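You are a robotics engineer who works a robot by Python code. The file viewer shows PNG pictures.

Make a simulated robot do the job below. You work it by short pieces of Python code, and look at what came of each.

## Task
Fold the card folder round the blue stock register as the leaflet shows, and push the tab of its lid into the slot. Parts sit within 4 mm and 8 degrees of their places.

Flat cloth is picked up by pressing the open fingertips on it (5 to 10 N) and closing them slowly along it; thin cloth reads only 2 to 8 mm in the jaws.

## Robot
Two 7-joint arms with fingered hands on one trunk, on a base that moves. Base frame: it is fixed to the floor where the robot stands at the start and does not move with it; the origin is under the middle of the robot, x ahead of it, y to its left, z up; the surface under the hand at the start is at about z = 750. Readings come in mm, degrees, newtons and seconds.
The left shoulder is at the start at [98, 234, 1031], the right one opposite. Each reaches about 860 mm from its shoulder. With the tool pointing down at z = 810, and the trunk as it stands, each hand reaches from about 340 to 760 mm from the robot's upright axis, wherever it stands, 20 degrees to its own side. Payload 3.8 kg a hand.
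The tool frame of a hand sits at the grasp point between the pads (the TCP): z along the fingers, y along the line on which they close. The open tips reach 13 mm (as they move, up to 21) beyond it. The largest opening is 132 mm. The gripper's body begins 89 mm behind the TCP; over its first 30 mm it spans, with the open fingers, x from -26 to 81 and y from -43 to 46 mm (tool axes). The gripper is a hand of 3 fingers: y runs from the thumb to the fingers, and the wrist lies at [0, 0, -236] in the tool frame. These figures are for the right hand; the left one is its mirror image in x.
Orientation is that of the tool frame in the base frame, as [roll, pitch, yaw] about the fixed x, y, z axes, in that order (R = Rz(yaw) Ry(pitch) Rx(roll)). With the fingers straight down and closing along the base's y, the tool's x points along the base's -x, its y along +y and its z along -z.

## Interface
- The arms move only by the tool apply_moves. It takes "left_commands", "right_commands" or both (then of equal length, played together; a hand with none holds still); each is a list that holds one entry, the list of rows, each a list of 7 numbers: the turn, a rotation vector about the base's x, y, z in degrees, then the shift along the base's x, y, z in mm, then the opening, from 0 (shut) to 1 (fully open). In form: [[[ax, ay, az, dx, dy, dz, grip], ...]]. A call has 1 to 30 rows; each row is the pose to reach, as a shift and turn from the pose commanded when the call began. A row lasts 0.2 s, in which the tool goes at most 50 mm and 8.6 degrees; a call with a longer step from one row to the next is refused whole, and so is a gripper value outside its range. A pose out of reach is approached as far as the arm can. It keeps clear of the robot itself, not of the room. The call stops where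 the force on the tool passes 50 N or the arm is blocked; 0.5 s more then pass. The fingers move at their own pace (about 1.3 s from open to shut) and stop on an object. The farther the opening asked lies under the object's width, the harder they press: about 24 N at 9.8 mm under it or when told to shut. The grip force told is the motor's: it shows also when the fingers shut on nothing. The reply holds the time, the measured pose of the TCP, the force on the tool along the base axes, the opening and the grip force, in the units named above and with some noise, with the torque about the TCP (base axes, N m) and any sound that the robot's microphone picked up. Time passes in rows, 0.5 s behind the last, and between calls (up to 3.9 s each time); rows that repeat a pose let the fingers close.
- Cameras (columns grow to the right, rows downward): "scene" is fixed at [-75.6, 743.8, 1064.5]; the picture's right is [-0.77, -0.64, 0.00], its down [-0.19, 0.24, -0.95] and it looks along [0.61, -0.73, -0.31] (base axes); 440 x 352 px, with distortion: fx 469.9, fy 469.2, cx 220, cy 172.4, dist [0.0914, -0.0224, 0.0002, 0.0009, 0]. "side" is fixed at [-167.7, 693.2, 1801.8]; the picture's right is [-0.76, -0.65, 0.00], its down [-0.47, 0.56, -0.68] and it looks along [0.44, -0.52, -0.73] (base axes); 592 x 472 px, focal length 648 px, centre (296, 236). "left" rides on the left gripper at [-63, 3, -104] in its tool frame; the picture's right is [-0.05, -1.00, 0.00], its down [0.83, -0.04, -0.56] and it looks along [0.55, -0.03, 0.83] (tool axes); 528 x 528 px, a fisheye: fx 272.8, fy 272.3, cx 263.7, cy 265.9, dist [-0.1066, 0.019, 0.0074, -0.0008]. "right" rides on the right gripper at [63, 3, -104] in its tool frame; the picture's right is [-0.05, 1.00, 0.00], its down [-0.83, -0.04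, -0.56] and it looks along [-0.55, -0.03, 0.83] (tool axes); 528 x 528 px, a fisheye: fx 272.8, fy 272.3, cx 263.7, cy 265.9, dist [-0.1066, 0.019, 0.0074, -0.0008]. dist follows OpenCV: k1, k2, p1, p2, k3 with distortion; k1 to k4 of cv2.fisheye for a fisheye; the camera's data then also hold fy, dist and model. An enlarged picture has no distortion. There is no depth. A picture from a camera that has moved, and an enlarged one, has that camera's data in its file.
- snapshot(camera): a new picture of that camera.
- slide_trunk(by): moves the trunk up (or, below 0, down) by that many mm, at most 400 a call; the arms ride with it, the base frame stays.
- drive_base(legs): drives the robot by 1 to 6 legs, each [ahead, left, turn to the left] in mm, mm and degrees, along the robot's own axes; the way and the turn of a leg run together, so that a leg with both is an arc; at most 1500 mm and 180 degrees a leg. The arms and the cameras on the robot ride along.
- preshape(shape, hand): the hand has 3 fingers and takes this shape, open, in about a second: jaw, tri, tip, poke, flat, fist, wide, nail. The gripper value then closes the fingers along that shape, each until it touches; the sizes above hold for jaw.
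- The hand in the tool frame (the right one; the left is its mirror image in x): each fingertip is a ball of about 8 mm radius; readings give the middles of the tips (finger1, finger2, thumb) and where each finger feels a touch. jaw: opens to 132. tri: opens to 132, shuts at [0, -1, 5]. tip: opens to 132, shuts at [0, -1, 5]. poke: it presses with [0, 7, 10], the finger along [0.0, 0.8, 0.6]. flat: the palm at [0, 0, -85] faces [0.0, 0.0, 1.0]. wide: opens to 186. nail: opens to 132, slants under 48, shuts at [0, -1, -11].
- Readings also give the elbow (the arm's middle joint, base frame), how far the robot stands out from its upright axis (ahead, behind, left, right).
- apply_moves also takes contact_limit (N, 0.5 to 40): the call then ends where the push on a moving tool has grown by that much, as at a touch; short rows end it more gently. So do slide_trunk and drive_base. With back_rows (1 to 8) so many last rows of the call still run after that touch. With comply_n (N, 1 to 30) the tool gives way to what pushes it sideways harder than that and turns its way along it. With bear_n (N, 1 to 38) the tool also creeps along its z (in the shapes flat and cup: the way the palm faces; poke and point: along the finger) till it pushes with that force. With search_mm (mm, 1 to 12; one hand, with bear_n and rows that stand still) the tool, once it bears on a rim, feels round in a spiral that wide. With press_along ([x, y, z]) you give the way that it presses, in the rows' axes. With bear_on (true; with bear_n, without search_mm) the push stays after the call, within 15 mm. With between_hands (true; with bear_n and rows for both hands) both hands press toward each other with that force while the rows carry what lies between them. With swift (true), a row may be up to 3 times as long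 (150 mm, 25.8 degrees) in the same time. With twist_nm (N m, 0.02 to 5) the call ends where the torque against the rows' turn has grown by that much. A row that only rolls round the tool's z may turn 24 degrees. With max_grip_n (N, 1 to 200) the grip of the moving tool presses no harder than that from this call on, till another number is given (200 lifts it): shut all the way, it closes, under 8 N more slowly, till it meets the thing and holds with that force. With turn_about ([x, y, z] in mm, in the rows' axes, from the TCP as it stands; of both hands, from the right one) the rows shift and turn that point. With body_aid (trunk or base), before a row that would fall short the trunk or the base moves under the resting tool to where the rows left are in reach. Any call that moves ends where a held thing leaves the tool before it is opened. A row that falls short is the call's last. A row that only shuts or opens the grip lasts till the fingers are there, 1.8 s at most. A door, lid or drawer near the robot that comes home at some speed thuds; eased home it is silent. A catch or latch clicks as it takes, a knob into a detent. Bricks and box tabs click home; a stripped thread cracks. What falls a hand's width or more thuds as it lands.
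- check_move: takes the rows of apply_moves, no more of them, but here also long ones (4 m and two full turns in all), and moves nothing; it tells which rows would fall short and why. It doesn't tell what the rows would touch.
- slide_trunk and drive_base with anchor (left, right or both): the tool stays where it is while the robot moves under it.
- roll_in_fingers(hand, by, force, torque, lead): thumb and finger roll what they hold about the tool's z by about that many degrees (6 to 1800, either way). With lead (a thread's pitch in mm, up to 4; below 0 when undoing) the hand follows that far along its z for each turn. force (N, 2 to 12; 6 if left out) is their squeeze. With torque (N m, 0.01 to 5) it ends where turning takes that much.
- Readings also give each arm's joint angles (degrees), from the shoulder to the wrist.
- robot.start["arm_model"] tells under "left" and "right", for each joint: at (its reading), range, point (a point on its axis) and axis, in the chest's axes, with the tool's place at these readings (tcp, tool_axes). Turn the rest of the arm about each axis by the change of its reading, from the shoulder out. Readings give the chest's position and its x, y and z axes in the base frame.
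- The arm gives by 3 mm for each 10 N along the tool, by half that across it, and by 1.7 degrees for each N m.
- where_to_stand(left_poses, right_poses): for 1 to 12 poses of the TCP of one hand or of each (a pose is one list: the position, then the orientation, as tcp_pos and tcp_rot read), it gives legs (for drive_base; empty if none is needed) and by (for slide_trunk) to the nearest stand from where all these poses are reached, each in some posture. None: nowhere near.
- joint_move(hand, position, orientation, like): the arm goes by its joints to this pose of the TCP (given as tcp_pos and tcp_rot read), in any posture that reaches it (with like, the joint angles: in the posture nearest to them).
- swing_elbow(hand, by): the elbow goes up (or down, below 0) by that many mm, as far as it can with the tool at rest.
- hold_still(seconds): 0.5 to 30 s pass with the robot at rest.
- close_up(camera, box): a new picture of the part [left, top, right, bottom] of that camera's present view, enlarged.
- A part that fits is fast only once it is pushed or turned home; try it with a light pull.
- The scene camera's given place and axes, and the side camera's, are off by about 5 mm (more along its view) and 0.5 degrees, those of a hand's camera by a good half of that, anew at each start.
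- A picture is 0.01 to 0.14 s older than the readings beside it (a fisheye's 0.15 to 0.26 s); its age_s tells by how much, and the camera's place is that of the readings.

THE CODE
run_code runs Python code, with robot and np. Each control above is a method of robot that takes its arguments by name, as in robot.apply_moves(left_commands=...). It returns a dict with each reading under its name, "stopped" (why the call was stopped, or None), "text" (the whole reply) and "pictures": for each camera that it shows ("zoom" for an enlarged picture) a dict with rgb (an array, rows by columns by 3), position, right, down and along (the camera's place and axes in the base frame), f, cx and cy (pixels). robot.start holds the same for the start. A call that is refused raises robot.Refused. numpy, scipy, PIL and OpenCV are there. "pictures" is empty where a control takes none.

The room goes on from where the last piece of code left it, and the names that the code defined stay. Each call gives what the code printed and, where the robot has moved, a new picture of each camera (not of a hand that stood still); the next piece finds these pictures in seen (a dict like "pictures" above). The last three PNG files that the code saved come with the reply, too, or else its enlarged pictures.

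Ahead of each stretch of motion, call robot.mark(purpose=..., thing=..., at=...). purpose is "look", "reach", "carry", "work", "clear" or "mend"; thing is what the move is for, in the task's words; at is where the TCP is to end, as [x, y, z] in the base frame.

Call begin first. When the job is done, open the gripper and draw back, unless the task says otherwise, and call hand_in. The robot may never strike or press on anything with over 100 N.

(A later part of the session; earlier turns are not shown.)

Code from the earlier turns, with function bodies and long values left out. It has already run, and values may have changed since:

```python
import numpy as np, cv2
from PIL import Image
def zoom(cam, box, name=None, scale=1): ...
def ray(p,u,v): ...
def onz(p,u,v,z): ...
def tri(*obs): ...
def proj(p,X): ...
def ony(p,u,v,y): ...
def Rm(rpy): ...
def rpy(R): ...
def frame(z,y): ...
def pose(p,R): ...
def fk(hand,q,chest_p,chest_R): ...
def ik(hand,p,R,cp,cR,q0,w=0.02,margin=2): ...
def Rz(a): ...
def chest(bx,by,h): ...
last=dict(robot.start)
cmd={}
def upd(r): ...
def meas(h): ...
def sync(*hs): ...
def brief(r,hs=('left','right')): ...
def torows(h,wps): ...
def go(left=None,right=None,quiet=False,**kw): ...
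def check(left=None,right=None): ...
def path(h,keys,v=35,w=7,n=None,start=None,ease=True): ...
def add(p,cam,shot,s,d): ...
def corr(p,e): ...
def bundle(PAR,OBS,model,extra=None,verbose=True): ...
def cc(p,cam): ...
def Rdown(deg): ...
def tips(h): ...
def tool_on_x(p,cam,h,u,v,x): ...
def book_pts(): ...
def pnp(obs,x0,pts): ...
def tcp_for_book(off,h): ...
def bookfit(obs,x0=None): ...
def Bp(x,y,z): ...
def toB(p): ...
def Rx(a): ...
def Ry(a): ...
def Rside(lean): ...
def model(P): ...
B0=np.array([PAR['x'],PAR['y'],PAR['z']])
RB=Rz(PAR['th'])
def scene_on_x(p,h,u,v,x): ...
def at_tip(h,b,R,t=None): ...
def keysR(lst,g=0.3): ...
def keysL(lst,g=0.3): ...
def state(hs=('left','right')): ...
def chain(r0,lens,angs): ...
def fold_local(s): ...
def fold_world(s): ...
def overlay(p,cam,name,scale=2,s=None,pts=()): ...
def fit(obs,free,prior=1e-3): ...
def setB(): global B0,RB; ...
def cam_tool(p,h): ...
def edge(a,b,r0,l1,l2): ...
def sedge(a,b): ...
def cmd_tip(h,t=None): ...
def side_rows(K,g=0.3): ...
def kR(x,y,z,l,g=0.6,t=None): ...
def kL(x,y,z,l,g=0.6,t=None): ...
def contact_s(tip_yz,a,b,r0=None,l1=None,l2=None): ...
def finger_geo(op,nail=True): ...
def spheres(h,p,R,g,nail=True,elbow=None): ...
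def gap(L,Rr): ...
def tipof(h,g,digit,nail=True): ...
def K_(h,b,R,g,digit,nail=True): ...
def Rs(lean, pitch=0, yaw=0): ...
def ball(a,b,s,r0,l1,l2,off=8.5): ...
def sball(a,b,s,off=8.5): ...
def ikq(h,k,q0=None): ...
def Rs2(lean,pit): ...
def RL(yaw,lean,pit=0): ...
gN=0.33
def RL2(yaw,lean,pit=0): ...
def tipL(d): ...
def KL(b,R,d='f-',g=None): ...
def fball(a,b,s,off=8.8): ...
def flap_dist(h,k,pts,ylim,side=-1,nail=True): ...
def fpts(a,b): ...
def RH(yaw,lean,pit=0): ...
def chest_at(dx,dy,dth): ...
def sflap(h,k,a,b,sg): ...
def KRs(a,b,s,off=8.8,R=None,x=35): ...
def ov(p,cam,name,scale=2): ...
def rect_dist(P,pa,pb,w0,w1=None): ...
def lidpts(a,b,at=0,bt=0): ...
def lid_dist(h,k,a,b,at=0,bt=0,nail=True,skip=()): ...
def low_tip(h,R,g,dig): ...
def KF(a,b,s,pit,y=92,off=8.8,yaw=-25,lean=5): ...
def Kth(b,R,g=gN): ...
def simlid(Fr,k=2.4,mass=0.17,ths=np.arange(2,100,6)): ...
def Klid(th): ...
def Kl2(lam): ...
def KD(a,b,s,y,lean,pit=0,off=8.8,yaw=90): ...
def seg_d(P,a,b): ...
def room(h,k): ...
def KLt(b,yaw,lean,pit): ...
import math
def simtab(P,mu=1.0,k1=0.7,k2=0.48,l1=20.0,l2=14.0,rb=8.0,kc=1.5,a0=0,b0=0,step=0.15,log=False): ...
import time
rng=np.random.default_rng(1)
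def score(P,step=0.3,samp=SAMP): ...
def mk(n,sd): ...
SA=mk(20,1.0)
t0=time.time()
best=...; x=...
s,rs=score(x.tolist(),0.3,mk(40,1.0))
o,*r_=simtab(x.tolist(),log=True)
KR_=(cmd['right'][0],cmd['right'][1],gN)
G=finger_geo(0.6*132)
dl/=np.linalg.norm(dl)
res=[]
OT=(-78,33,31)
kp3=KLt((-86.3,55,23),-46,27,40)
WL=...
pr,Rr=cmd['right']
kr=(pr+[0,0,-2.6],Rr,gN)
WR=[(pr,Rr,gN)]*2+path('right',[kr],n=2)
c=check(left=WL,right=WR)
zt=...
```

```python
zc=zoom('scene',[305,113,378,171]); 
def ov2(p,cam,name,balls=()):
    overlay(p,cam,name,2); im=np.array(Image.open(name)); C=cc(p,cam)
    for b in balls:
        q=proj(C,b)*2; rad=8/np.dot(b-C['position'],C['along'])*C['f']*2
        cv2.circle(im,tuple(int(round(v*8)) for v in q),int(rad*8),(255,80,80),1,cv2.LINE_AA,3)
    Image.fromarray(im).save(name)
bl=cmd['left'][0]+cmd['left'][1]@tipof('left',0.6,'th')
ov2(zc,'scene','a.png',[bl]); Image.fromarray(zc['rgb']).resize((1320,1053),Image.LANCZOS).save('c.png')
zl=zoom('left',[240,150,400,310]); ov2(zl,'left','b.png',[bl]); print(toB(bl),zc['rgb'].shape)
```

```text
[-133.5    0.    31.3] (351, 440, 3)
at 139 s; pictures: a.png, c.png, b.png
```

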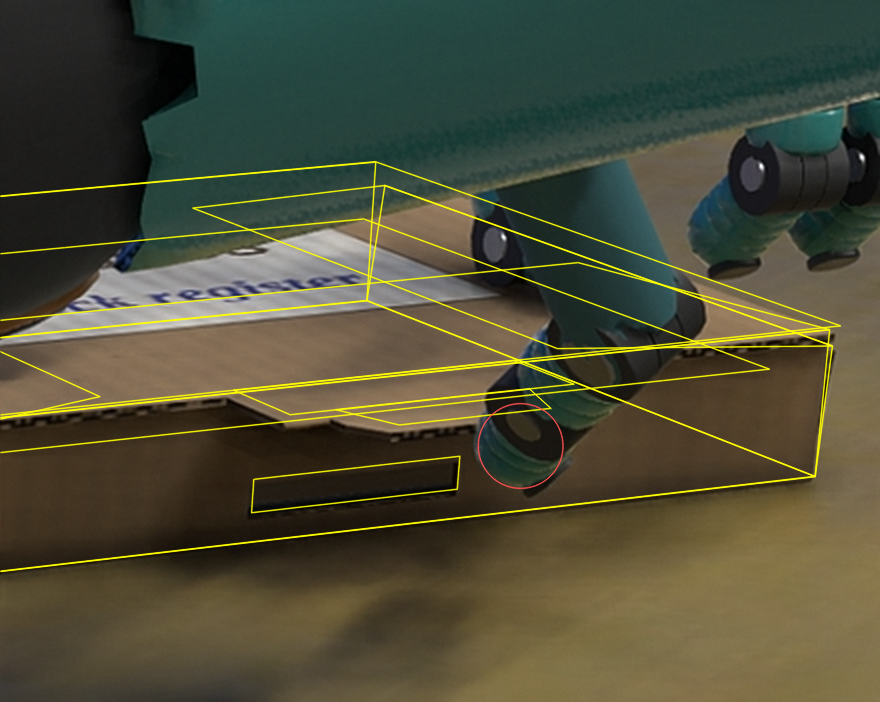

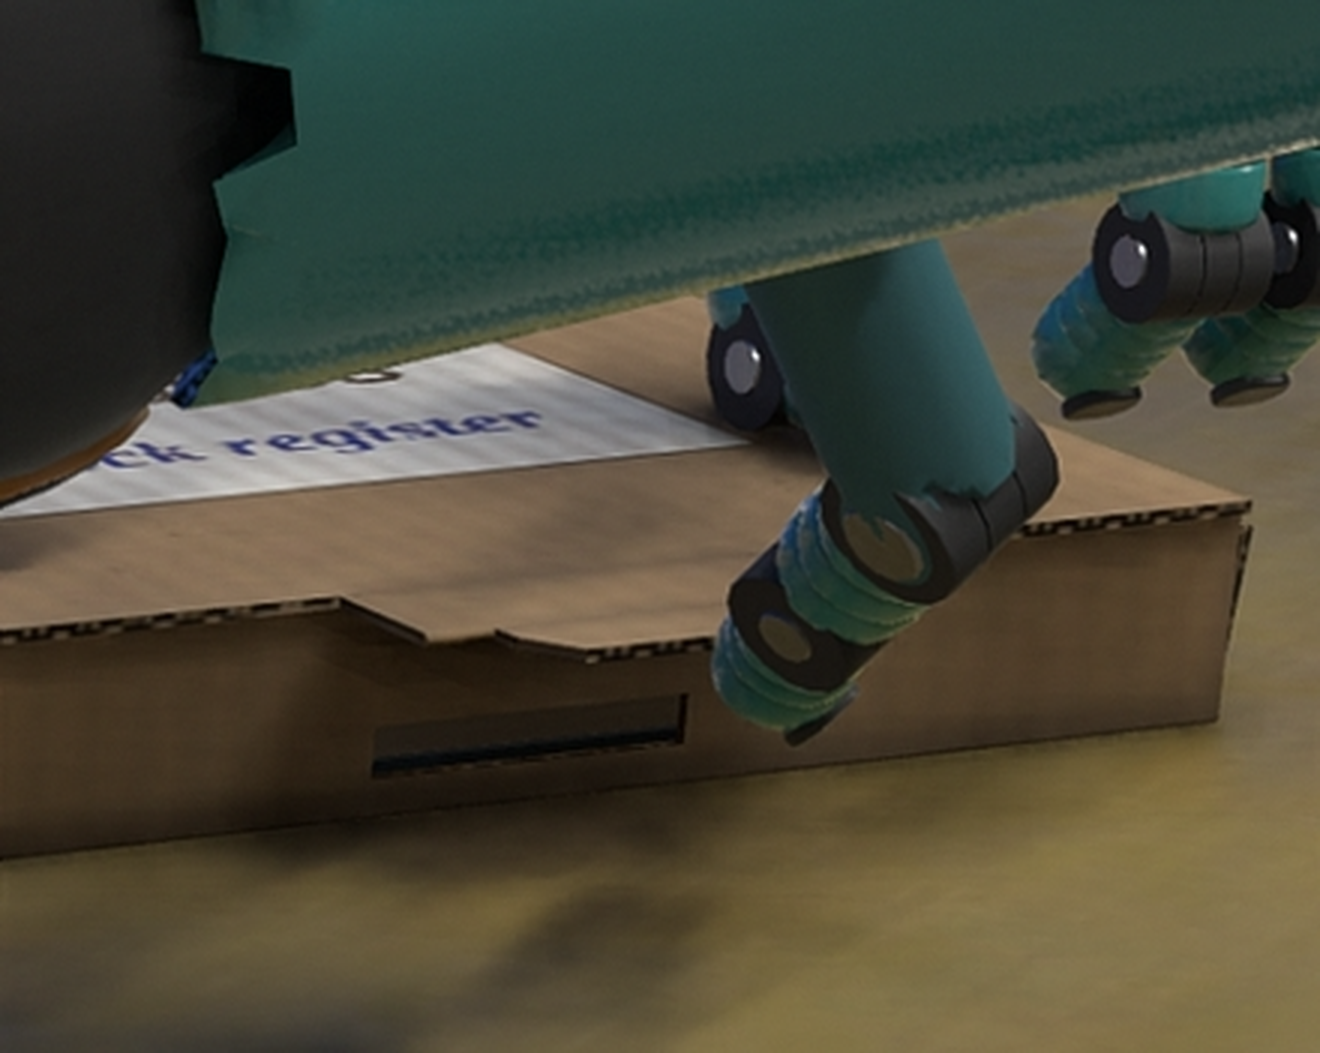

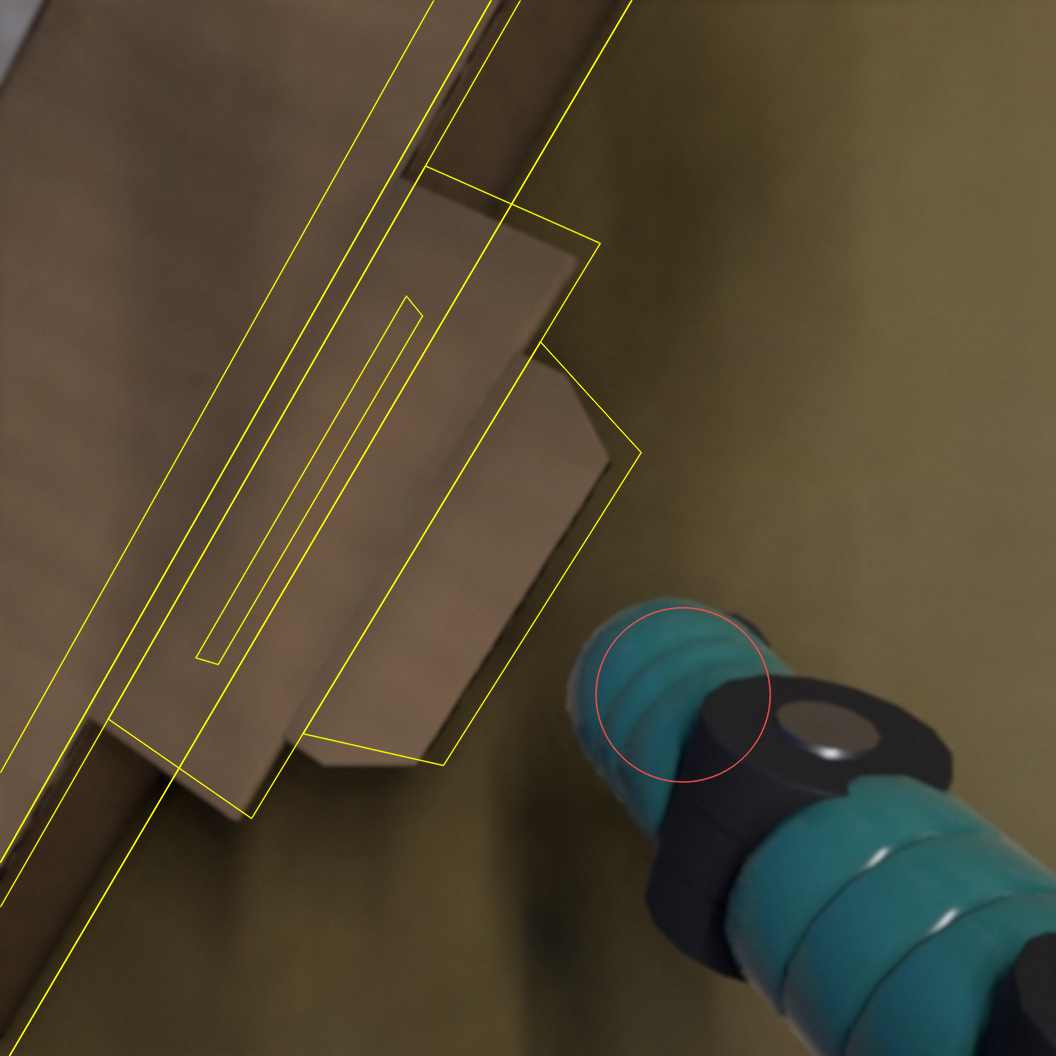

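```python
def tri_rel(obs):
    A=np.zeros((3,3)); b=np.zeros(3)
    for o,d,w in obs:
        M=np.eye(3)-np.outer(d,d); A+=w*M; b+=w*M@o
    x=np.linalg.solve(A,b); return x,[round(float(np.linalg.norm(np.cross(x-o,d))),1) for o,d,w in obs]
def rr(p,cam,sc,uv,shift=None):
    o,d=ray(cc(p,cam),uv[0]/sc,uv[1]/sc); d=d/np.linalg.norm(d); return (o if shift is None else o+shift),d,1.0
views={'s':(zc,'scene',3,(775,670)),'l':(zl,'left',2,(662,690)),'r':(zt,'right',2,(637,312))}
xb,e=tri_rel([rr(*v) for v in views.values()]); print('ball',toB(xb).round(1),e)
SH={}
for k,v in views.items():
    o,d,_=rr(*v); SH[k]=(bl-o)-d*((bl-o)@d); print(k,(SH[k]@RB).round(1))
pts={'G1_l':{'s':(590,651),'l':(416,764),'r':(472,480)},'G1_r':{'l':(610,458),'r':(492,229)},'T0_l':{'s':(340,598),'l':(90,717),'r':(155,681)},'T0_r':{'l':(402,178),'r':(123,197)},'T1_l':{'s':(427,634),'l':(238,820),'r':(345,618)}}
for n,d in pts.items():
    x,e=tri_rel([rr(*views[k][:3],uv,SH[k]) for k,uv in d.items()]); print(n,toB(x).round(1),e)
# slot corners on the wall's outer face
for n,uv in dict(top_l=(375,728),bot_l=(372,777),top_r=(688,693),bot_r=(685,742),base=(372,828)).items():
    o,d,_=rr(zc,'scene',3,uv,SH['s']); ob=toB(o); db=d@RB; print(n,(ob+db*(-81.5-ob[0])/db[0]).round(1))
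```

```text
ball [-133.1    0.4   31.6] [0.7, 1.3, 1.3]
s [-0.3 -0.6  0.3]
l [-1.7 -0.6 -0.2]
r [ 0.7 -0.1 -0.7]
G1_l [-117.5   17.3   31.2] [0.7, 0.6, 0.4]
G1_r [-117.5  -16.1   30.9] [0.1, 0.1]
T0_l [-83.7  32.3  31.2] [0.4, 0.6, 0.5]
T0_r [-83.8 -31.4  30.7] [0.0, 0.0]
T1_l [-104.3   32.4   31.3] [0.6, 0.6, 0.6]
top_l [-81.5  23.9  12.6]
bot_l [-81.5  23.9   5.9]
top_r [-81.5 -24.3  12.6]
bot_r [-81.5 -24.4   5.8]
base [-81.5  23.3  -1.1]
at 139 s; pictures: none, as the robot has not moved
```

```python
TX,TZ=-83.75,30.2
def KT(u,w,O=OT): return KLt((TX-u,0.3,TZ-w),*O)
W=path('left',[KT(44,1.2),KT(40.2,1.8)],n=4)
robot.mark(purpose='work',thing='tab of the lid',at=W[-1][0].tolist())
r=go(left=W+[W[-1]]*3); state(); print(np.array(last['left_contact_force'])@RB,np.array(last['right_contact_force'])@RB)
zt=zoom('right',[250,280,370,400],'a.png',2); zc=zoom('scene',[305,113,378,171],'b.png',2.5)
```

```text
t 140.2 stopped: None
  left [397.3, -243.5, 804.1] [146.9, 31.0, 71.9] F [-0.2, -0.4, 0.5] open 80.8 gf 0.1 tips [[-12.4, 47.4, 6.3], [12.8, 48.0, 6.2], [-0.6, -49.1, 3.5]] q [92.1, 54.8, -63.0, 133.7, -124.6, 58.2, -98.8]
  | left_touch: [-, -, [-1.5, -41.6, 8.8]]
  | right_touch: [-, -, [0.1, -53.9, -8.2]]
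  | left joints allow a turn about the tool's z of: [130.0, -320.0]
left tips(B) [array([-49.2,  32.5,  77.2]), array([-53.4,  53.9,  64.5]), array([-126.3,   -0.5,   27.9])] F [-0.2, -0.4, 0.5] T [0.0, -0.01, 0.03]
right tips(B) [array([-108.5,  -86.5,   61.6]), array([-108.3,  -62.2,   62.3]), array([-51. , -74.6,  41.5])] F [1.4, -0.9, 7.5] T [-0.24, -0.42, -0.04]
[ 0.  -0.4  0.5] [ 1.7 -0.1  7.5]
at 140 s; pictures: scene, left, side, a.png, b.png
```

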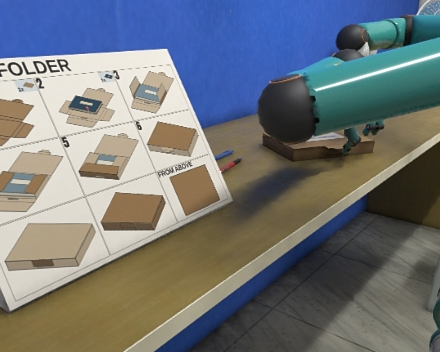

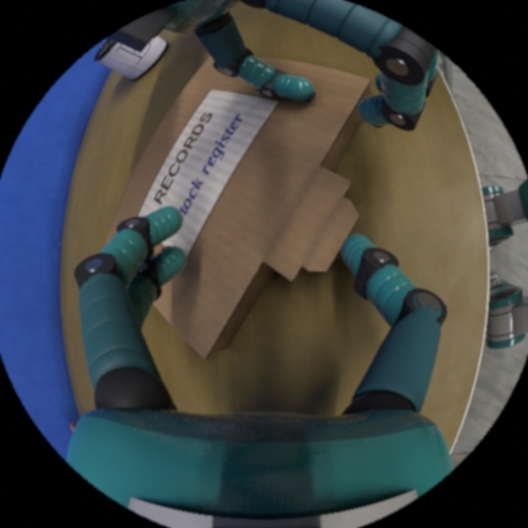

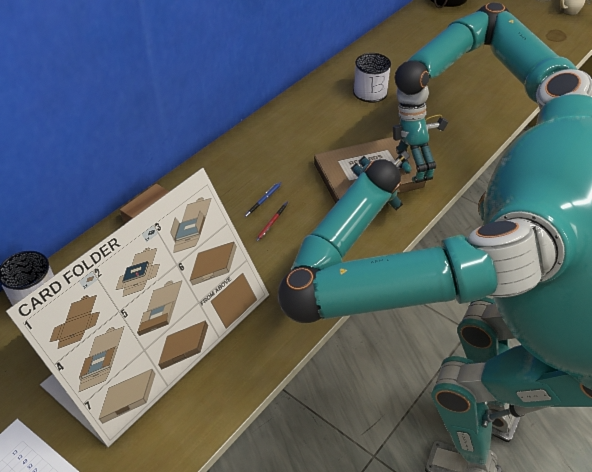

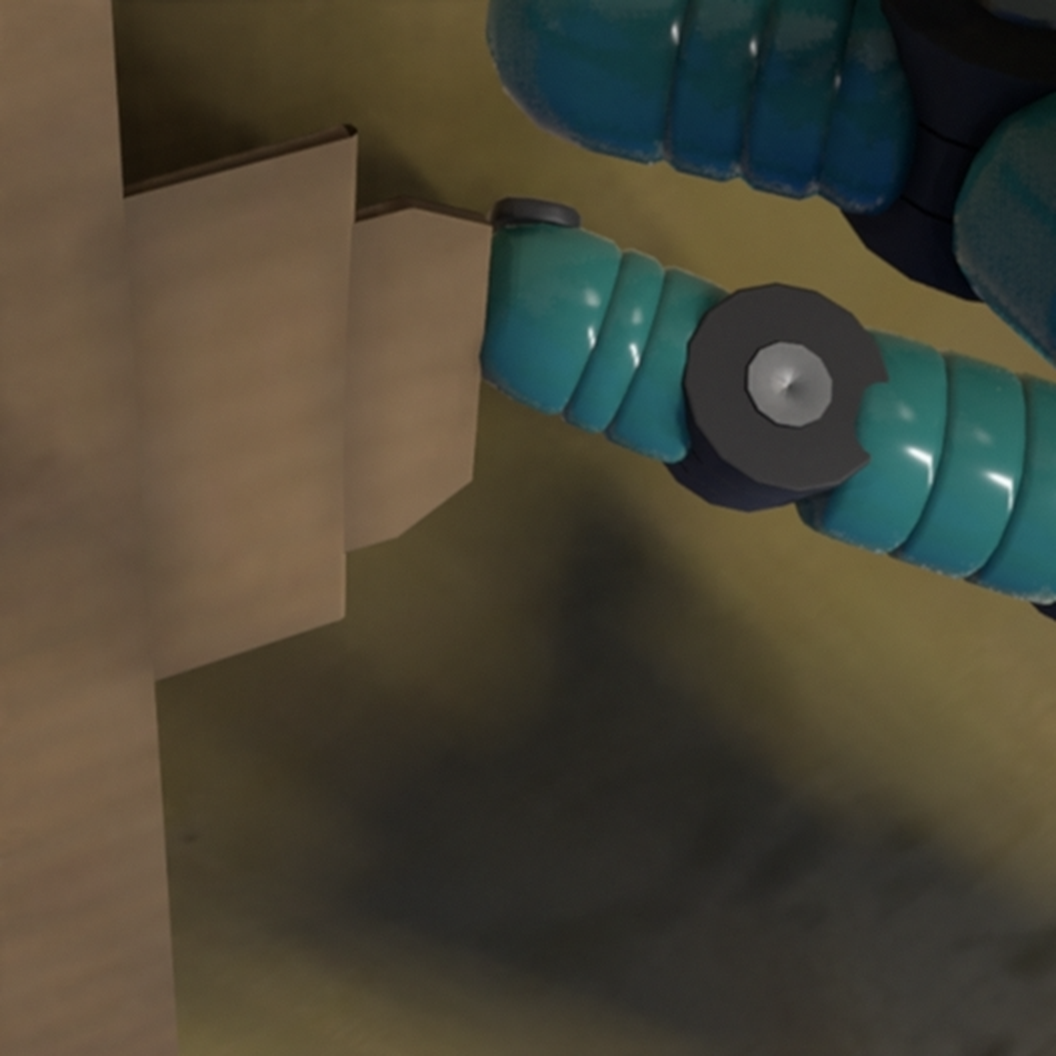

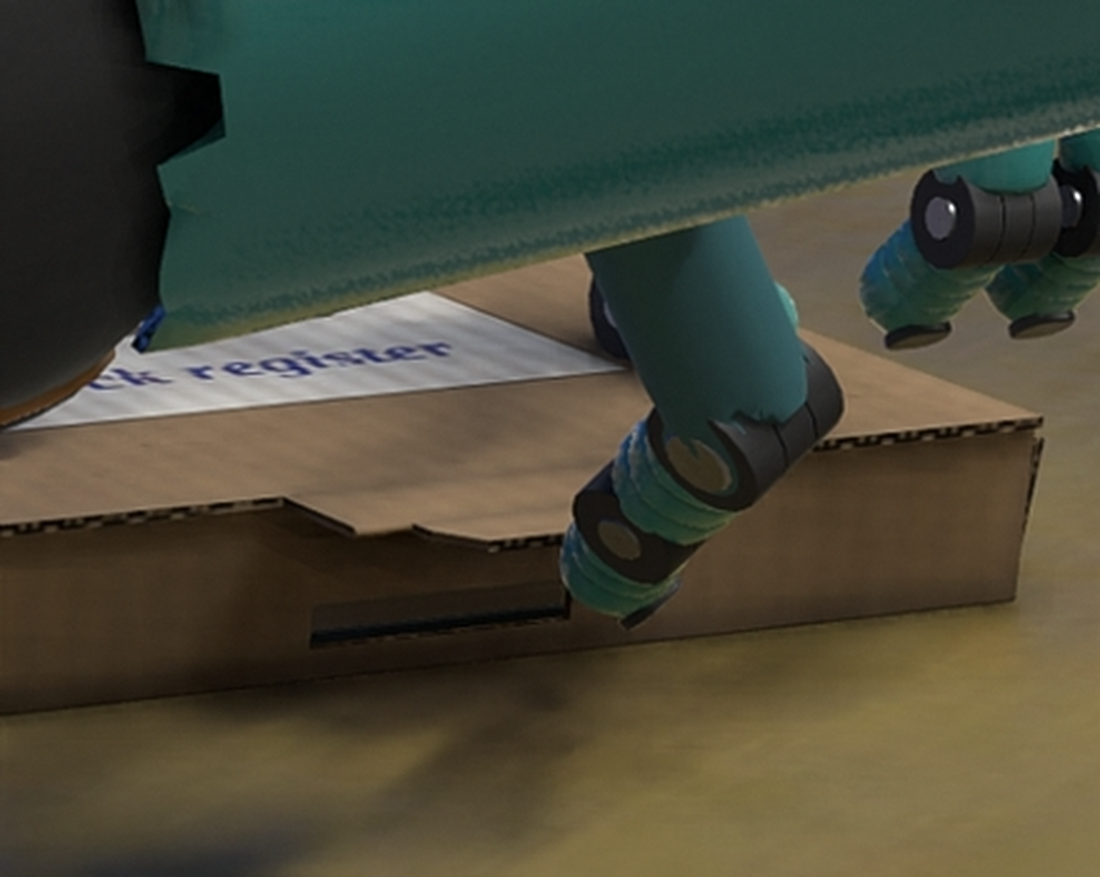

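```python
P=[(39.5,2.7),(38.9,4.8),(38.1,7.2),(36.7,10.2),(34.6,13.3),(32.3,15),(29.8,15.3)]
W=[KT(*p) for p in P]
r=go(left=W+[W[-1]]*2); state(); print(np.array(last['left_contact_force'])@RB,np.array(last['right_contact_force'])@RB)
zt=zoom('right',[250,280,370,400],'a.png',2); zc=zoom('scene',[305,113,378,171],'b.png',2.5)
```

```text
t 142.3 stopped: None
  left [405.6, -250.1, 790.9] [146.9, 31.0, 71.9] F [-0.7, -1.0, 0.0] open 80.5 gf 0.0 tips [[-12.4, 47.4, 6.3], [12.8, 48.0, 6.2], [-0.1, -47.9, 4.1]] q [91.2, 53.1, -64.1, 131.1, -126.2, 57.2, -99.9]
  | right_touch: [-, -, [-0.3, -53.9, -8.3]]
  | left joints allow a turn about the tool's z of: [130.0, -330.0]
left tips(B) [array([-38.7,  31. ,  64. ]), array([-42.9,  52.4,  51.3]), array([-114.6,   -1.3,   14.6])] F [-0.7, -1.0, 0.0] T [0.0, 0.02, 0.03]
right tips(B) [array([-108.5,  -86.5,   61.6]), array([-108.3,  -62.2,   62.3]), array([-51. , -74.6,  41.5])] F [1.0, -0.9, 8.3] T [-0.24, -0.4, -0.01]
[-0.1 -1.2  0. ] [ 1.3 -0.3  8.3]
at 142 s; pictures: scene, left, side, a.png, b.png
```

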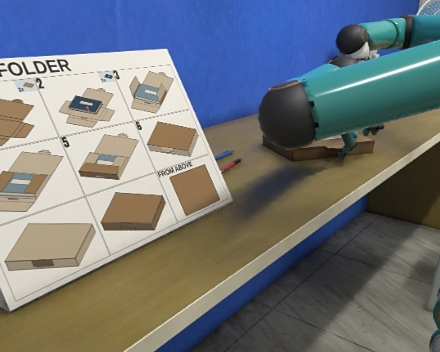

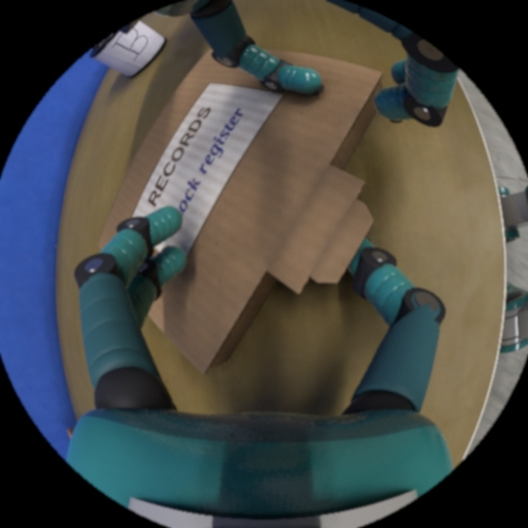

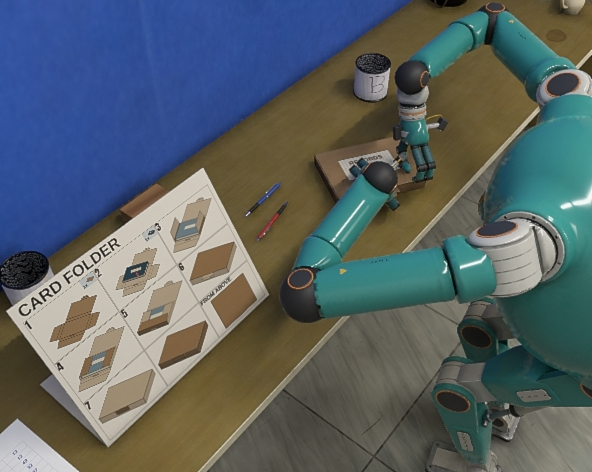

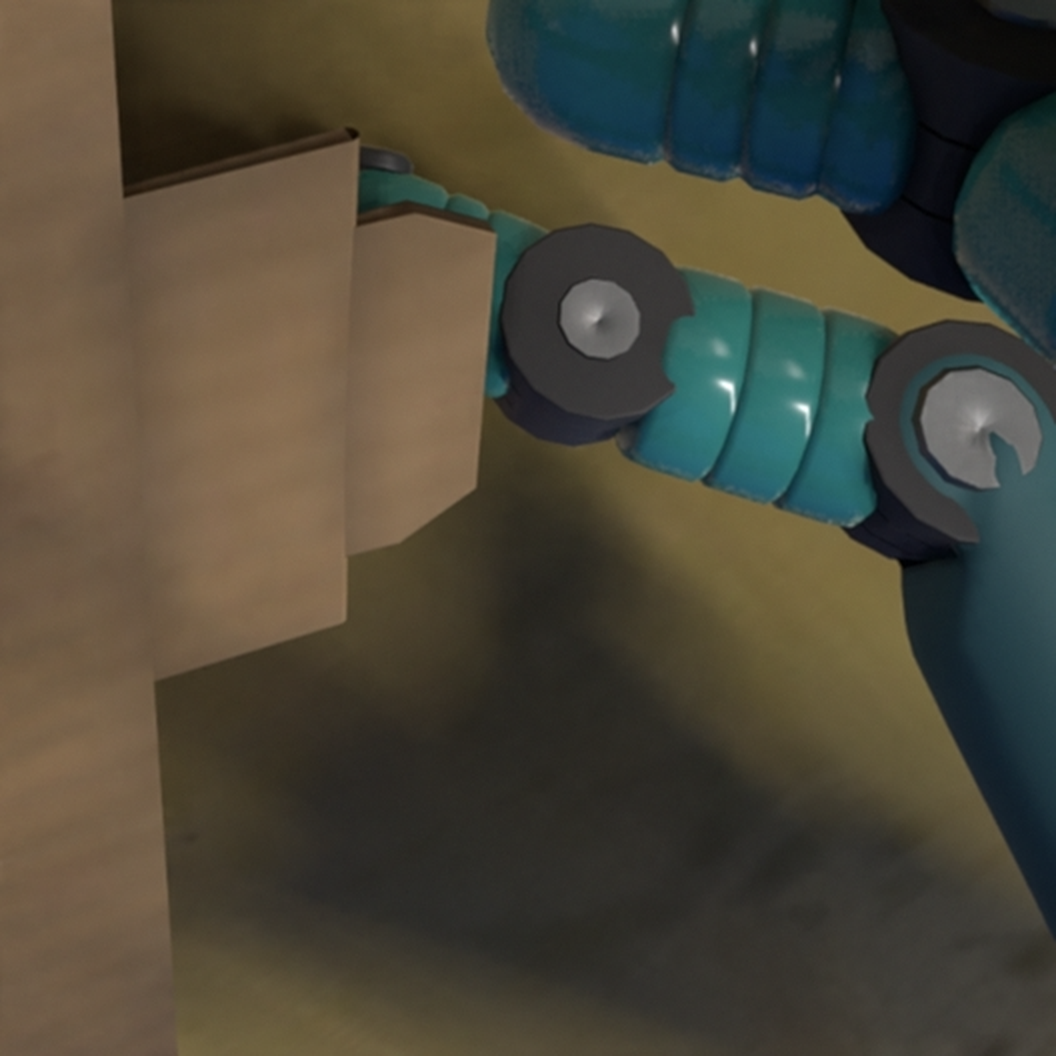

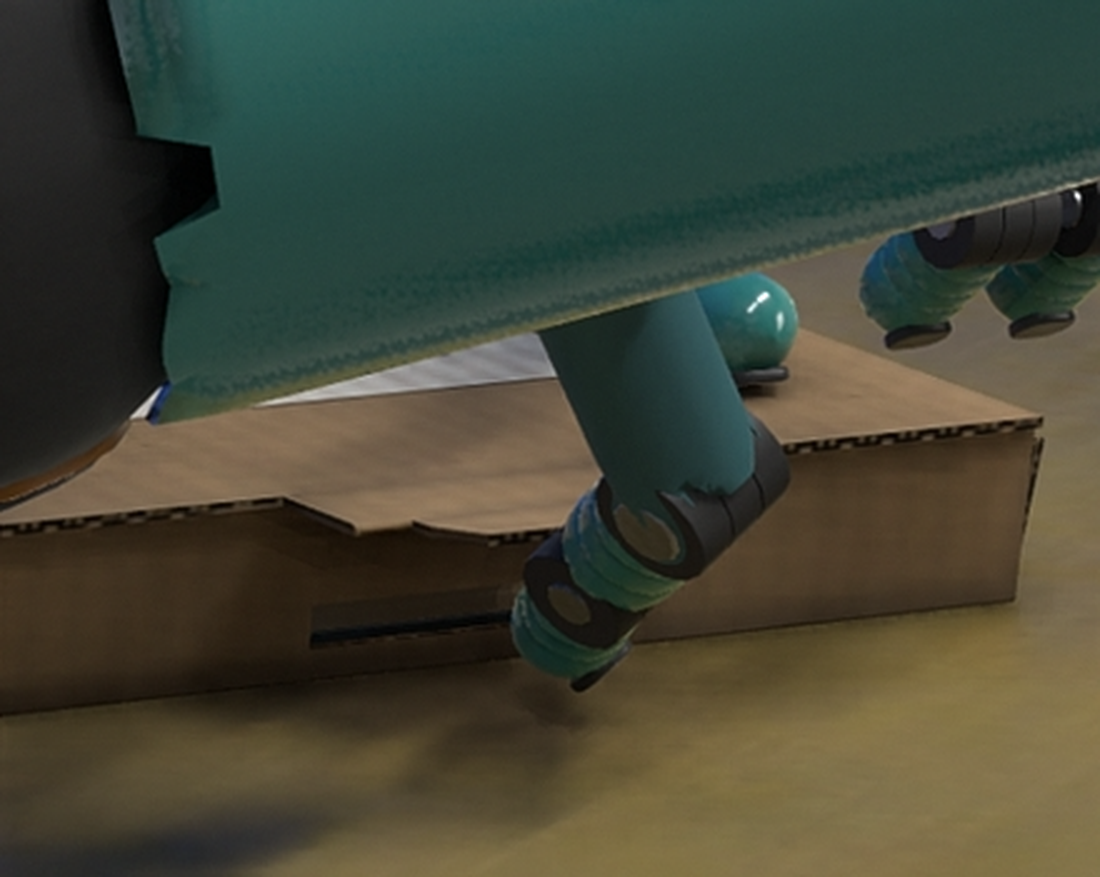

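```python
def mk(n,su=0.7,sw=0.9): return [(rng.normal(0,su),rng.normal(0,sw),rng.uniform(0.65,1.15),*[(0.7,0.48),(1.2,0.83),(2.2,2.2),(1.3,1.3)][i%4],rng.uniform(1.1,1.9)) for i in range(n)]
def score(P,step,samp):
    rs=[simtab([(u+du,w+dw) for u,w in P],mu,k1,k2,kc=kc,step=step)[1:] for du,dw,mu,k1,k2,kc in samp]
    return np.mean([min(r[0],70) for r in rs]),rs
SA=mk(28); t0=time.time(); outs=[]
for x0 in ([(44,-2),(40.3,-0.5),(38.5,3),(36.5,7),(34,11),(31,13),(28,13)],[(42,-8),(40,-3),(38.5,4),(37.5,12),(34,18),(30,19),(26,17)]):
    x=np.array(x0,float); best=score(x.tolist(),0.35,SA)[0]; t1=time.time()
    while time.time()-t1<55:
        y=x.copy(); m=rng.random((7,1))<0.45; y+=m*rng.normal(0,1,(7,2))*[0.8,1.3]; y[:,1]=np.minimum(y[:,1],18); y[-1,0]=max(y[-1,0],25)
        if math.hypot(y[0,0]-34,y[0,1])<9.5: continue
        s=score(y.tolist(),0.35,SA)[0]
        if s>best+0.05: x,best=y,s
    s,rs=score(x.tolist(),0.3,mk(48)); print(round(best,1),x.round(1).tolist(),round(s,1)); print([[r[0] for r in rs[i::4]] for i in range(4)]); outs.append(x)
```

```text
46.0 [[46.3, 1.9], [39.6, 1.9], [37.3, 13.5], [36.9, 13.4], [32.9, 18.0], [31.0, 18.0], [25.0, 11.0]] 48.6
[[112, 109, 102, 104, 112, 112, 105, 110, 109, 112, 108, 105], [105, 97, 103, 109, 105, 104, 106, 102, 105, 101, 104, 109], [1, 16, 16, 16, 17, 17, 16, 16, 15, 18, 18, 14], [98, 99, 29, 23, 20, 20, 23, 105, 31, 26, 98, 21]]
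40.1 [[42.0, -5.4], [37.4, -3.5], [37.7, 7.8], [37.8, 15.1], [32.7, 17.4], [28.4, 18.0], [25.0, 16.7]] 33.4
[[13, 90, 92, 91, 88, 90, 12, 91, 93, 30, 89, 11], [86, 87, 87, 85, 83, 22, 12, 87, 22, 12, 12, 89], [17, 14, 14, 15, 9, 9, 8, 14, 15, 9, 15, 14], [16, 16, 19, 23, 15, 83, 22, 16, 8, 15, 26, 8]]
at 142 s; pictures: none, as the robot has not moved
```

```python
def sim2(PP,SS,nst=900,eps=33,log=False,a0=-1.0):
    """PP: (np,nk,3) waypoints (u,w,h) of the lower finger ball and height h of the upper one; SS: (ns,6) du,dw,mu,k1,k2,kc"""
    npop,nk,_=PP.shape; ns=len(SS); l1,l2=20.3,13.5; Y=np.radians(25)
    du,dw,mu,k1,k2,kc=[np.tile(SS[:,i],npop) for i in range(6)]; K1=k1*57.3;K2=k2*57.3
    L=np.r_[np.zeros((npop,1)),np.zeros((npop,0))].T if False else None
    seg=np.linalg.norm(np.diff(PP*[1,1,0.7],axis=1),axis=2)+1e-3; s=np.c_[np.zeros(npop),np.cumsum(seg,1)]
    T=np.array([[np.interp(np.linspace(0,s[i,-1],nst),s[i],PP[i,:,j]) for j in range(3)] for i in range(npop)]); T=np.repeat(T,ns,0)
    e=np.radians(eps); off=np.array([0,7,0,7,14]); up=np.array([0,0,1,1,1.]); rb=8.0
    ou,ow=off*np.cos(e),-off*np.sin(e)
    n=npop*ns; a=np.full(n,np.radians(a0)); ra=a.copy(); b=np.zeros(n); r2=b.copy(); ya=np.full(n,Y); yb=ya.copy(); ft=np.zeros((n,5)); da=db=np.zeros(n); bmax=b.copy(); fmax=b.copy(); amax=a.copy(); wmax=b.copy(); out=[]
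    pu=pw=None
    for it in range(nst):
        bu=(T[:,0,it]+du)[:,None]+ou; bw=(T[:,1,it]+dw)[:,None]+ow-T[:,2,it][:,None]*up
        if pu is None: pu,pw=bu,bw
        ca,sa=np.cos(a)[:,None],np.sin(a)[:,None]; cu,cw=l1*ca,l1*sa; eu,ew=np.cos(a+b)[:,None],np.sin(a+b)[:,None]
        t=np.clip((bu-cu)*eu+(bw-cw)*ew,0,l2-0.8); qu,qw=cu+t*eu,cw+t*ew; d=np.hypot(qu-bu,qw-bw)
        t1=np.clip(bu*ca+bw*sa,0,l1); d1=np.hypot(t1*ca-bu,t1*sa-bw); on=d<=d1+1e-6
        qu=np.where(on,qu,t1*ca); qw=np.where(on,qw,t1*sa); d=np.minimum(d,d1)
        N=kc[:,None]*np.maximum(rb+0.8-d,0); nu,nw=(qu-bu)/d,(qw-bw)/d; xu,xw=qu-0.8*nu,qw-0.8*nw
        dbb=db[:,None]*on; vu=-xw*da[:,None]-(xw-cw)*dbb-(bu-pu); vw=xu*da[:,None]+(xu-cu)*dbb-(bw-pw)
        lim=mu[:,None]*N; ft=np.clip(ft-kc[:,None]*(-vu*nw+vw*nu),-lim,lim)
        Fu,Fw=N*nu-ft*nw,N*nw+ft*nu
        Ma=(xu*Fw-xw*Fu).sum(1)-K1*(a-ra); Mb=(on*((xu-cu)*Fw-(xw-cw)*Fu)).sum(1)-K2*(b-r2)
        # implicit step against the contact stiffness
        act=(N>0)*kc[:,None]; J11=(act*(xu*xu+xw*xw)).sum(1)+K1+8; J22=(act*on*((xu-cu)**2+(xw-cw)**2)).sum(1)+K2+8; J12=(act*on*(xu*(xu-cu)+xw*(xw-cw))).sum(1); det=J11*J22-J12**2
        da=np.clip(0.8*(J22*Ma-J12*Mb)/det,-.02,.02); db=np.clip(0.8*(J11*Mb-J12*Ma)/det,-.03,.03); a=a+da; b=b+db; pu,pw=bu,bw
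        x=np.maximum(np.abs(a-ra)-ya,0)*0.75; ra=ra+np.sign(a-ra)*x; ya=ya+x/3
        x=np.maximum(np.abs(b-r2)-yb,0)*0.75; r2=r2+np.sign(b-r2)*x; yb=yb+x/3
        bmax=np.maximum(bmax,b); fmax=np.maximum(fmax,Fu.sum(1)*-1); amax=np.maximum(amax,a); wmax=np.maximum(wmax,l1*np.sin(a)+l2*np.sin(a+b))
        if log and it%(nst//24)==0: out.append([*T[0,:,it],np.degrees(a[0]),np.degrees(b[0]),*N[0]])
    f=lambda v:v.reshape(npop,ns)
    return dict(set=f(np.degrees(r2)),bmax=f(np.degrees(bmax)),fmax=f(fmax),aset=f(np.degrees(ra)),wmax=f(wmax),log=np.array(out))
def mk2(n): return np.array([(rng.normal(0,0.9),rng.normal(0,0.9),rng.uniform(0.3,1.0),*[(0.6,0.42),(1.2,0.83),(1.6,1.6),(0.6,0.42)][i%4],rng.uniform(0.6,1.8)) for i in range(n)])
X0=np.array([(43,5.5,11),(39.5,7,11),(37.5,14,11),(34,18,11),(29,18,9),(24,15,4),(17.5,9,2)],float)
SS=mk2(24); t0=time.time(); o=sim2(X0[None],SS,log=True); print(time.time()-t0); print(o['set'].round(0)); print(o['log'].round(1))
```

```text
0.37454867362976074
[[93. 92. 85. 94. 94. 91.  0. 92. 94. 34. 94. 93. 96. 91. 91. 96. 91. 91.
   0. 96. 94. 94.  0. 97.]]
[[ 43.    5.5  11.   -1.    0.    0.    0.    0.    0.    0. ]
 [ 41.6   6.1  11.   -1.    0.    0.    0.    0.    0.    0. ]
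 [ 40.2   6.7  11.   -0.8   0.    0.    0.    0.1   0.    0. ]
 [ 39.3   7.8  11.    0.7   0.6   0.    0.    0.6   0.    0. ]
 [ 38.9   9.3  11.    2.7   2.1   0.    0.    0.8   0.    0. ]
 [ 38.4  10.7  11.    4.7   3.7   0.    0.    0.9   0.    0. ]
 [ 38.   12.2  11.    6.7   5.6   0.    0.    1.    0.    0. ]
 [ 37.6  13.7  11.    8.5   7.6   0.    0.    1.1   0.    0. ]
 [ 36.7  14.9  11.    9.7  11.5   0.3   0.    1.2   0.    0. ]
 [ 35.7  16.1  11.   10.8  16.2   0.7   0.    1.2   0.    0. ]
 [ 34.7  17.2  11.   11.9  20.7   1.    0.    1.2   0.    0. ]
 [ 33.5  18.   10.8  11.9  27.    1.3   0.    1.3   0.    0. ]
 [ 32.   18.   10.2   5.4  47.8   1.1   0.    1.5   0.    0. ]
 [ 30.6  18.    9.6   2.5  60.3   1.    0.    1.7   0.    0. ]
 [ 29.1  18.    9.    0.7  70.5   1.    0.    1.8   0.    0. ]
 [ 27.9  17.4   7.9  -0.8  79.9   1.    0.    1.8   0.    0. ]
 [ 26.8  16.7   6.8  -0.5  89.    0.9   0.    1.4   0.    0. ]
 [ 25.7  16.    5.7   0.9  95.9   0.8   0.    1.3   0.    0. ]
 [ 24.5  15.3   4.5   2.6 101.3   0.7   0.    1.3   0.    0. ]
 [ 23.4  14.5   3.8   1.8 107.8   0.7   0.    1.5   0.    0. ]
 [ 22.3  13.4   3.5  -0.2 115.7   0.7   0.    1.7   0.    0. ]
 [ 21.2  12.4   3.1  -2.  123.5   0.8   0.    1.8   0.    0. ]
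 [ 20.1  11.4   2.8  -3.8 131.7   0.8   0.    1.8   0.4   0. ]
 [ 18.9  10.3   2.4  -5.8 139.8   0.8   0.    1.8   0.8   0. ]
 [ 17.8   9.3   2.1  -9.  147.2   0.7   0.1   1.7   1.    0. ]]
at 142 s; pictures: none, as the robot has not moved
```

```python
def cem(X,hmin,T=55,fixh=False):
    m=X.copy(); sd=np.ones_like(X)*[1.0,1.6,1.0]; sd[0]=[0.01,1,0.6]; t0=time.time(); g=0
    while time.time()-t0<T:
        PP=m+sd*rng.normal(size=(36,*X.shape)); PP[0]=m; PP[:,:,1]=np.minimum(PP[:,:,1],18.5); PP[:,:,2]=np.clip(PP[:,:,2],hmin,14)
        if fixh: PP[:,:,2]=PP[:,:1,2]
        o=sim2(PP,mk2(24),nst=520); sc=(-np.abs(o['set']-92)-3*np.maximum(o['fmax']-5.5,0)-3*np.maximum(o['wmax']-28,0)-0.2*np.maximum(-o['aset'],0)).mean(1)
        el=PP[np.argsort(-sc)[:8]]; m=el.mean(0); sd=0.7*sd+0.3*(el.std(0)+0.1); g+=1
    o=sim2(m[None],mk2(80)); print(g,m.round(1).tolist()); print(np.sort(o['set'][0]).round(0)[[0,2,4,8,12,20,40,60,79]],'fmax',np.percentile(o['fmax'],[50,90]).round(1),'aset',np.percentile(o['aset'],[10,50,90]).round(0)); return m
M1=cem(X0,3.5); M2=cem(np.array([(43,5,10),(39.5,7,10),(37.5,14,10),(34,18,10),(29,18.5,10),(24,17,10),(19,14,10)],float),8,fixh=True)
```

```text
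41 [[43.4, 5.2, 9.5], [38.9, 8.8, 8.3], [38.2, 14.9, 8.0], [34.8, 17.7, 7.6], [27.2, 17.9, 7.3], [21.7, 10.9, 7.5], [18.3, 7.6, 3.7]]
[ 0.  0.  0. 73. 82. 85. 91. 94. 99.] fmax [4.3 9.7] aset [-2. -1. -1.]
44 [[43.5, 5.7, 8.1], [39.6, 7.9, 8.1], [37.0, 16.1, 8.1], [34.7, 18.2, 8.1], [27.3, 18.3, 8.1], [24.5, 16.7, 8.1], [17.0, 12.9, 8.1]]
[  0.   0.   0.   0.  82.  86.  93.  98. 105.] fmax [ 4.8 10.5] aset [-1. -1. -1.]
at 142 s; pictures: none, as the robot has not moved
```

```python
SS=mk2(120)
def P_(h,base): return [(u,w+(h-8.1)*f,h) for (u,w),f in zip(base,[.5,.6,.6,0,0,.5,.7])]
base=[(43.5,4.8),(39.4,7.0),(37.0,15.5),(34.7,18.2),(27.3,18.3),(23.5,16.2),(17.0,12.9)]
PP=np.array([P_(h,base) for h in (8.1,9.5,11,12.5)]); o=sim2(PP,SS)
for i in range(4):
    bad=o['set'][i]<65; print(PP[i,0,2],'fail',bad.mean().round(2),'soft fail',bad[SS[:,4]<1].mean().round(2),np.percentile(o['set'][i][~bad],[10,50,90]).round(0),'fmax',np.percentile(o['fmax'][i][SS[:,4]<1],[50,90]).round(1))
print(SS[o['set'][2]<65].round(1))
for yaw,lean,pit in [(90,-33,-26),(90,-38,-26),(80,-35,-26),(100,-35,-26),(90,-33,26)]:
    R=RH(yaw,lean,pit); d=low_tip('left',R,0.6,'f'); Rb=RB.T@R
    for b in ((-134,10,25),(-118,10,12),(-100,10,16)):
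        k=K_('left',b,R,0.6,d); Cc,rr_,nn=spheres('left',*k); P=(Cc-B0)@RB
        box=np.linalg.norm(np.maximum(np.abs(P-[0,0,16])-[82,111.3,15.8],0),axis=1)-rr_
        print((yaw,lean,pit),d,b,'other',(Rb@(tipof('left',.6,'f+')-tipof('left',.6,'f-'))).round(1),'thumb',toB(k[0]+R@tipof('left',.6,'th')).round(0),'table',(P[:,2]+.8-rr_).min().round(1),gap(k,KR_),ikq('left',k,[92,54,-63,134,-124,58,70]))
```

```text
8.1 fail 0.08 soft fail 0.01 [ 84.  93. 100.] fmax [4.2 6.1]
9.5 fail 0.11 soft fail 0.06 [ 84.  94. 100.] fmax [4.3 6.8]
11.0 fail 0.12 soft fail 0.01 [ 84.  95. 101.] fmax [4.8 8.2]
12.5 fail 0.21 soft fail 0.07 [ 87.  97. 102.] fmax [5.9 8.9]
[[ 1.2  0.3  0.6  1.6  1.6  0.6]
 [-1.4 -0.7  0.4  1.6  1.6  1.4]
 [ 0.8 -0.4  0.3  1.6  1.6  1. ]
 [ 0.5 -1.8  0.4  1.6  1.6  0.6]
 [-0.5  0.1  0.7  1.6  1.6  0.8]
 [ 0.1 -1.1  0.9  1.6  1.6  0.7]
 [ 1.  -1.2  0.3  1.6  1.6  1.2]
 [ 0.3  0.9  0.3  1.6  1.6  1.1]
 [-1.  -1.   1.   1.6  1.6  0.9]
 [-0.9 -0.   0.4  1.6  1.6  1.3]
 [-1.1  0.2  0.3  1.6  1.6  1.3]
 [-1.   0.7  0.8  1.6  1.6  0.7]
 [-0.2 -1.1  0.4  1.2  0.8  0.7]
 [ 0.3 -1.6  0.5  1.6  1.6  1.3]]
(90, -33, -26) f- (-134, 10, 25) other [ -0.  -21.6  10.5] thumb [-54.  22.  78.] table 17.3 (46.7, 'f_dist', 'f_dist') (array([  94.,   55.,  -63.,  131., -114.,   58.,   64.]), np.float64(0.0), np.float64(0.0), array([-225.,   99.,  236.]))
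(90, -33, -26) f- (-118, 10, 12) other [ -0.  -21.6  10.5] thumb [-38.  22.  65.] table 4.3 (48.8, 'f_dist', 'f_dist') (array([  94.,   52.,  -64.,  128., -115.,   57.,   62.]), np.float64(0.0), np.float64(0.0), array([-209.,   99.,  223.]))
(90, -33, -26) f- (-100, 10, 16) other [ -0.  -21.6  10.5] thumb [-20.  22.  69.] table 8.3 (43.6, 'f_mid', 'f_dist') (array([  95.,   50.,  -64.,  124., -114.,   57.,   61.]), np.float64(0.0), np.float64(0.0), array([-191.,   99.,  227.]))
(90, -38, -26) f- (-134, 10, 25) other [ -0.  -21.6  10.5] thumb [-59.  25.  84.] table 17.3 (46.7, 'f_dist', 'f_dist') (array([  92.,   56.,  -62.,  135., -123.,   56.,   69.]), np.float64(0.0), np.float64(0.0), array([-245.,   96.,  228.]))
(90, -38, -26) f- (-118, 10, 12) other [ -0.  -21.6  10.5] thumb [-43.  25.  71.] table 4.3 (48.8, 'f_dist', 'f_dist') (array([  91.,   54.,  -64.,  131., -124.,   55.,   67.]), np.float64(0.0), np.float64(0.0), array([-229.,   96.,  215.]))
(90, -38, -26) f- (-100, 10, 16) other [ -0.  -21.6  10.5] thumb [-25.  25.  75.] table 8.3 (43.7, 'f_mid', 'f_dist') (array([  93.,   51.,  -64.,  128., -122.,   55.,   66.]), np.float64(0.0), np.float64(0.0), array([-211.,   96.,  219.]))
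(80, -35, -26) f- (-134, 10, 25) other [ -3.7 -21.2  10.5] thumb [-55.  10.  80.] table 17.3 (46.1, 'th_mid', 'box') (array([  94.,   55.,  -62.,  128., -106.,   54.,   49.]), np.float64(0.0), np.float64(0.0), array([-216.,  114.,  233.]))
(80, -35, -26) f- (-118, 10, 12) other [ -3.7 -21.2  10.5] thumb [-39.  10.  67.] table 4.3 (49.8, 'f_dist', 'f_dist') (array([  93.,   53.,  -63.,  125., -107.,   53.,   47.]), np.float64(0.0), np.float64(0.0), array([-200.,  114.,  220.]))
(80, -35, -26) f- (-100, 10, 16) other [ -3.7 -21.2  10.5] thumb [-21.  10.  71.] table 8.3 (46.1, 'f_dist', 'f_dist') (array([  94.,   50.,  -63.,  121., -106.,   54.,   46.]), np.float64(0.0), np.float64(0.0), array([-182.,  114.,  224.]))
(100, -35, -26) f- (-134, 10, 25) other [  3.7 -21.2  10.5] thumb [-59.  37.  80.] table 17.3 (45.5, 'f_dist', 'f_dist') (array([  92.,   53.,  -62.,  136., -127.,   65.,   80.]), np.float64(0.0), np.float64(0.0), array([-247.,   79.,  233.]))
(100, -35, -26) f- (-118, 10, 12) other [  3.7 -21.2  10.5] thumb [-43.  37.  67.] table 4.3 (46.9, 'f_mid', 'f_dist') (array([  91.,   51.,  -63.,  133., -129.,   63.,   79.]), np.float64(0.0), np.float64(0.0), array([-231.,   79.,  220.]))
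(100, -35, -26) f- (-100, 10, 16) other [  3.7 -21.2  10.5] thumb [-25.  37.  71.] table 8.3 (40.3, 'f_mid', 'f_dist') (array([  93.,   49.,  -63.,  129., -127.,   63.,   78.]), np.float64(0.0), np.float64(0.0), array([-213.,   79.,  224.]))
(90, -33, 26) f+ (-134, 10, 25) other [ -0.  -21.6 -10.5] thumb [-54.  -2.  78.] table 17.3 (2.6, 'box', 'f_prox') (array([ 118.,   26.,  -84.,  131., -132.,  106.,   77.]), np.float64(0.0), np.float64(0.0), array([-225.,  -79.,  236.]))
(90, -33, 26) f+ (-118, 10, 12) other [ -0.  -21.6 -10.5] thumb [-38.  -2.  65.] table 4.3 (-12.5, 'box', 'f_mid') (array([ 117.,   25.,  -85.,  127., -135.,  104.,   75.]), np.float64(0.0), np.float64(0.0), array([-209.,  -79.,  223.]))
(90, -33, 26) f+ (-100, 10, 16) other [ -0.  -21.6 -10.5] thumb [-20.  -2.  69.] table 8.3 (-21.8, 'box', 'f_prox') (array([ 118.,   24.,  -84.,  124., -134.,  102.,   72.]), np.float64(0.0), np.float64(0.0), array([-191.,  -79.,  227.]))
at 142 s; pictures: none, as the robot has not moved
```

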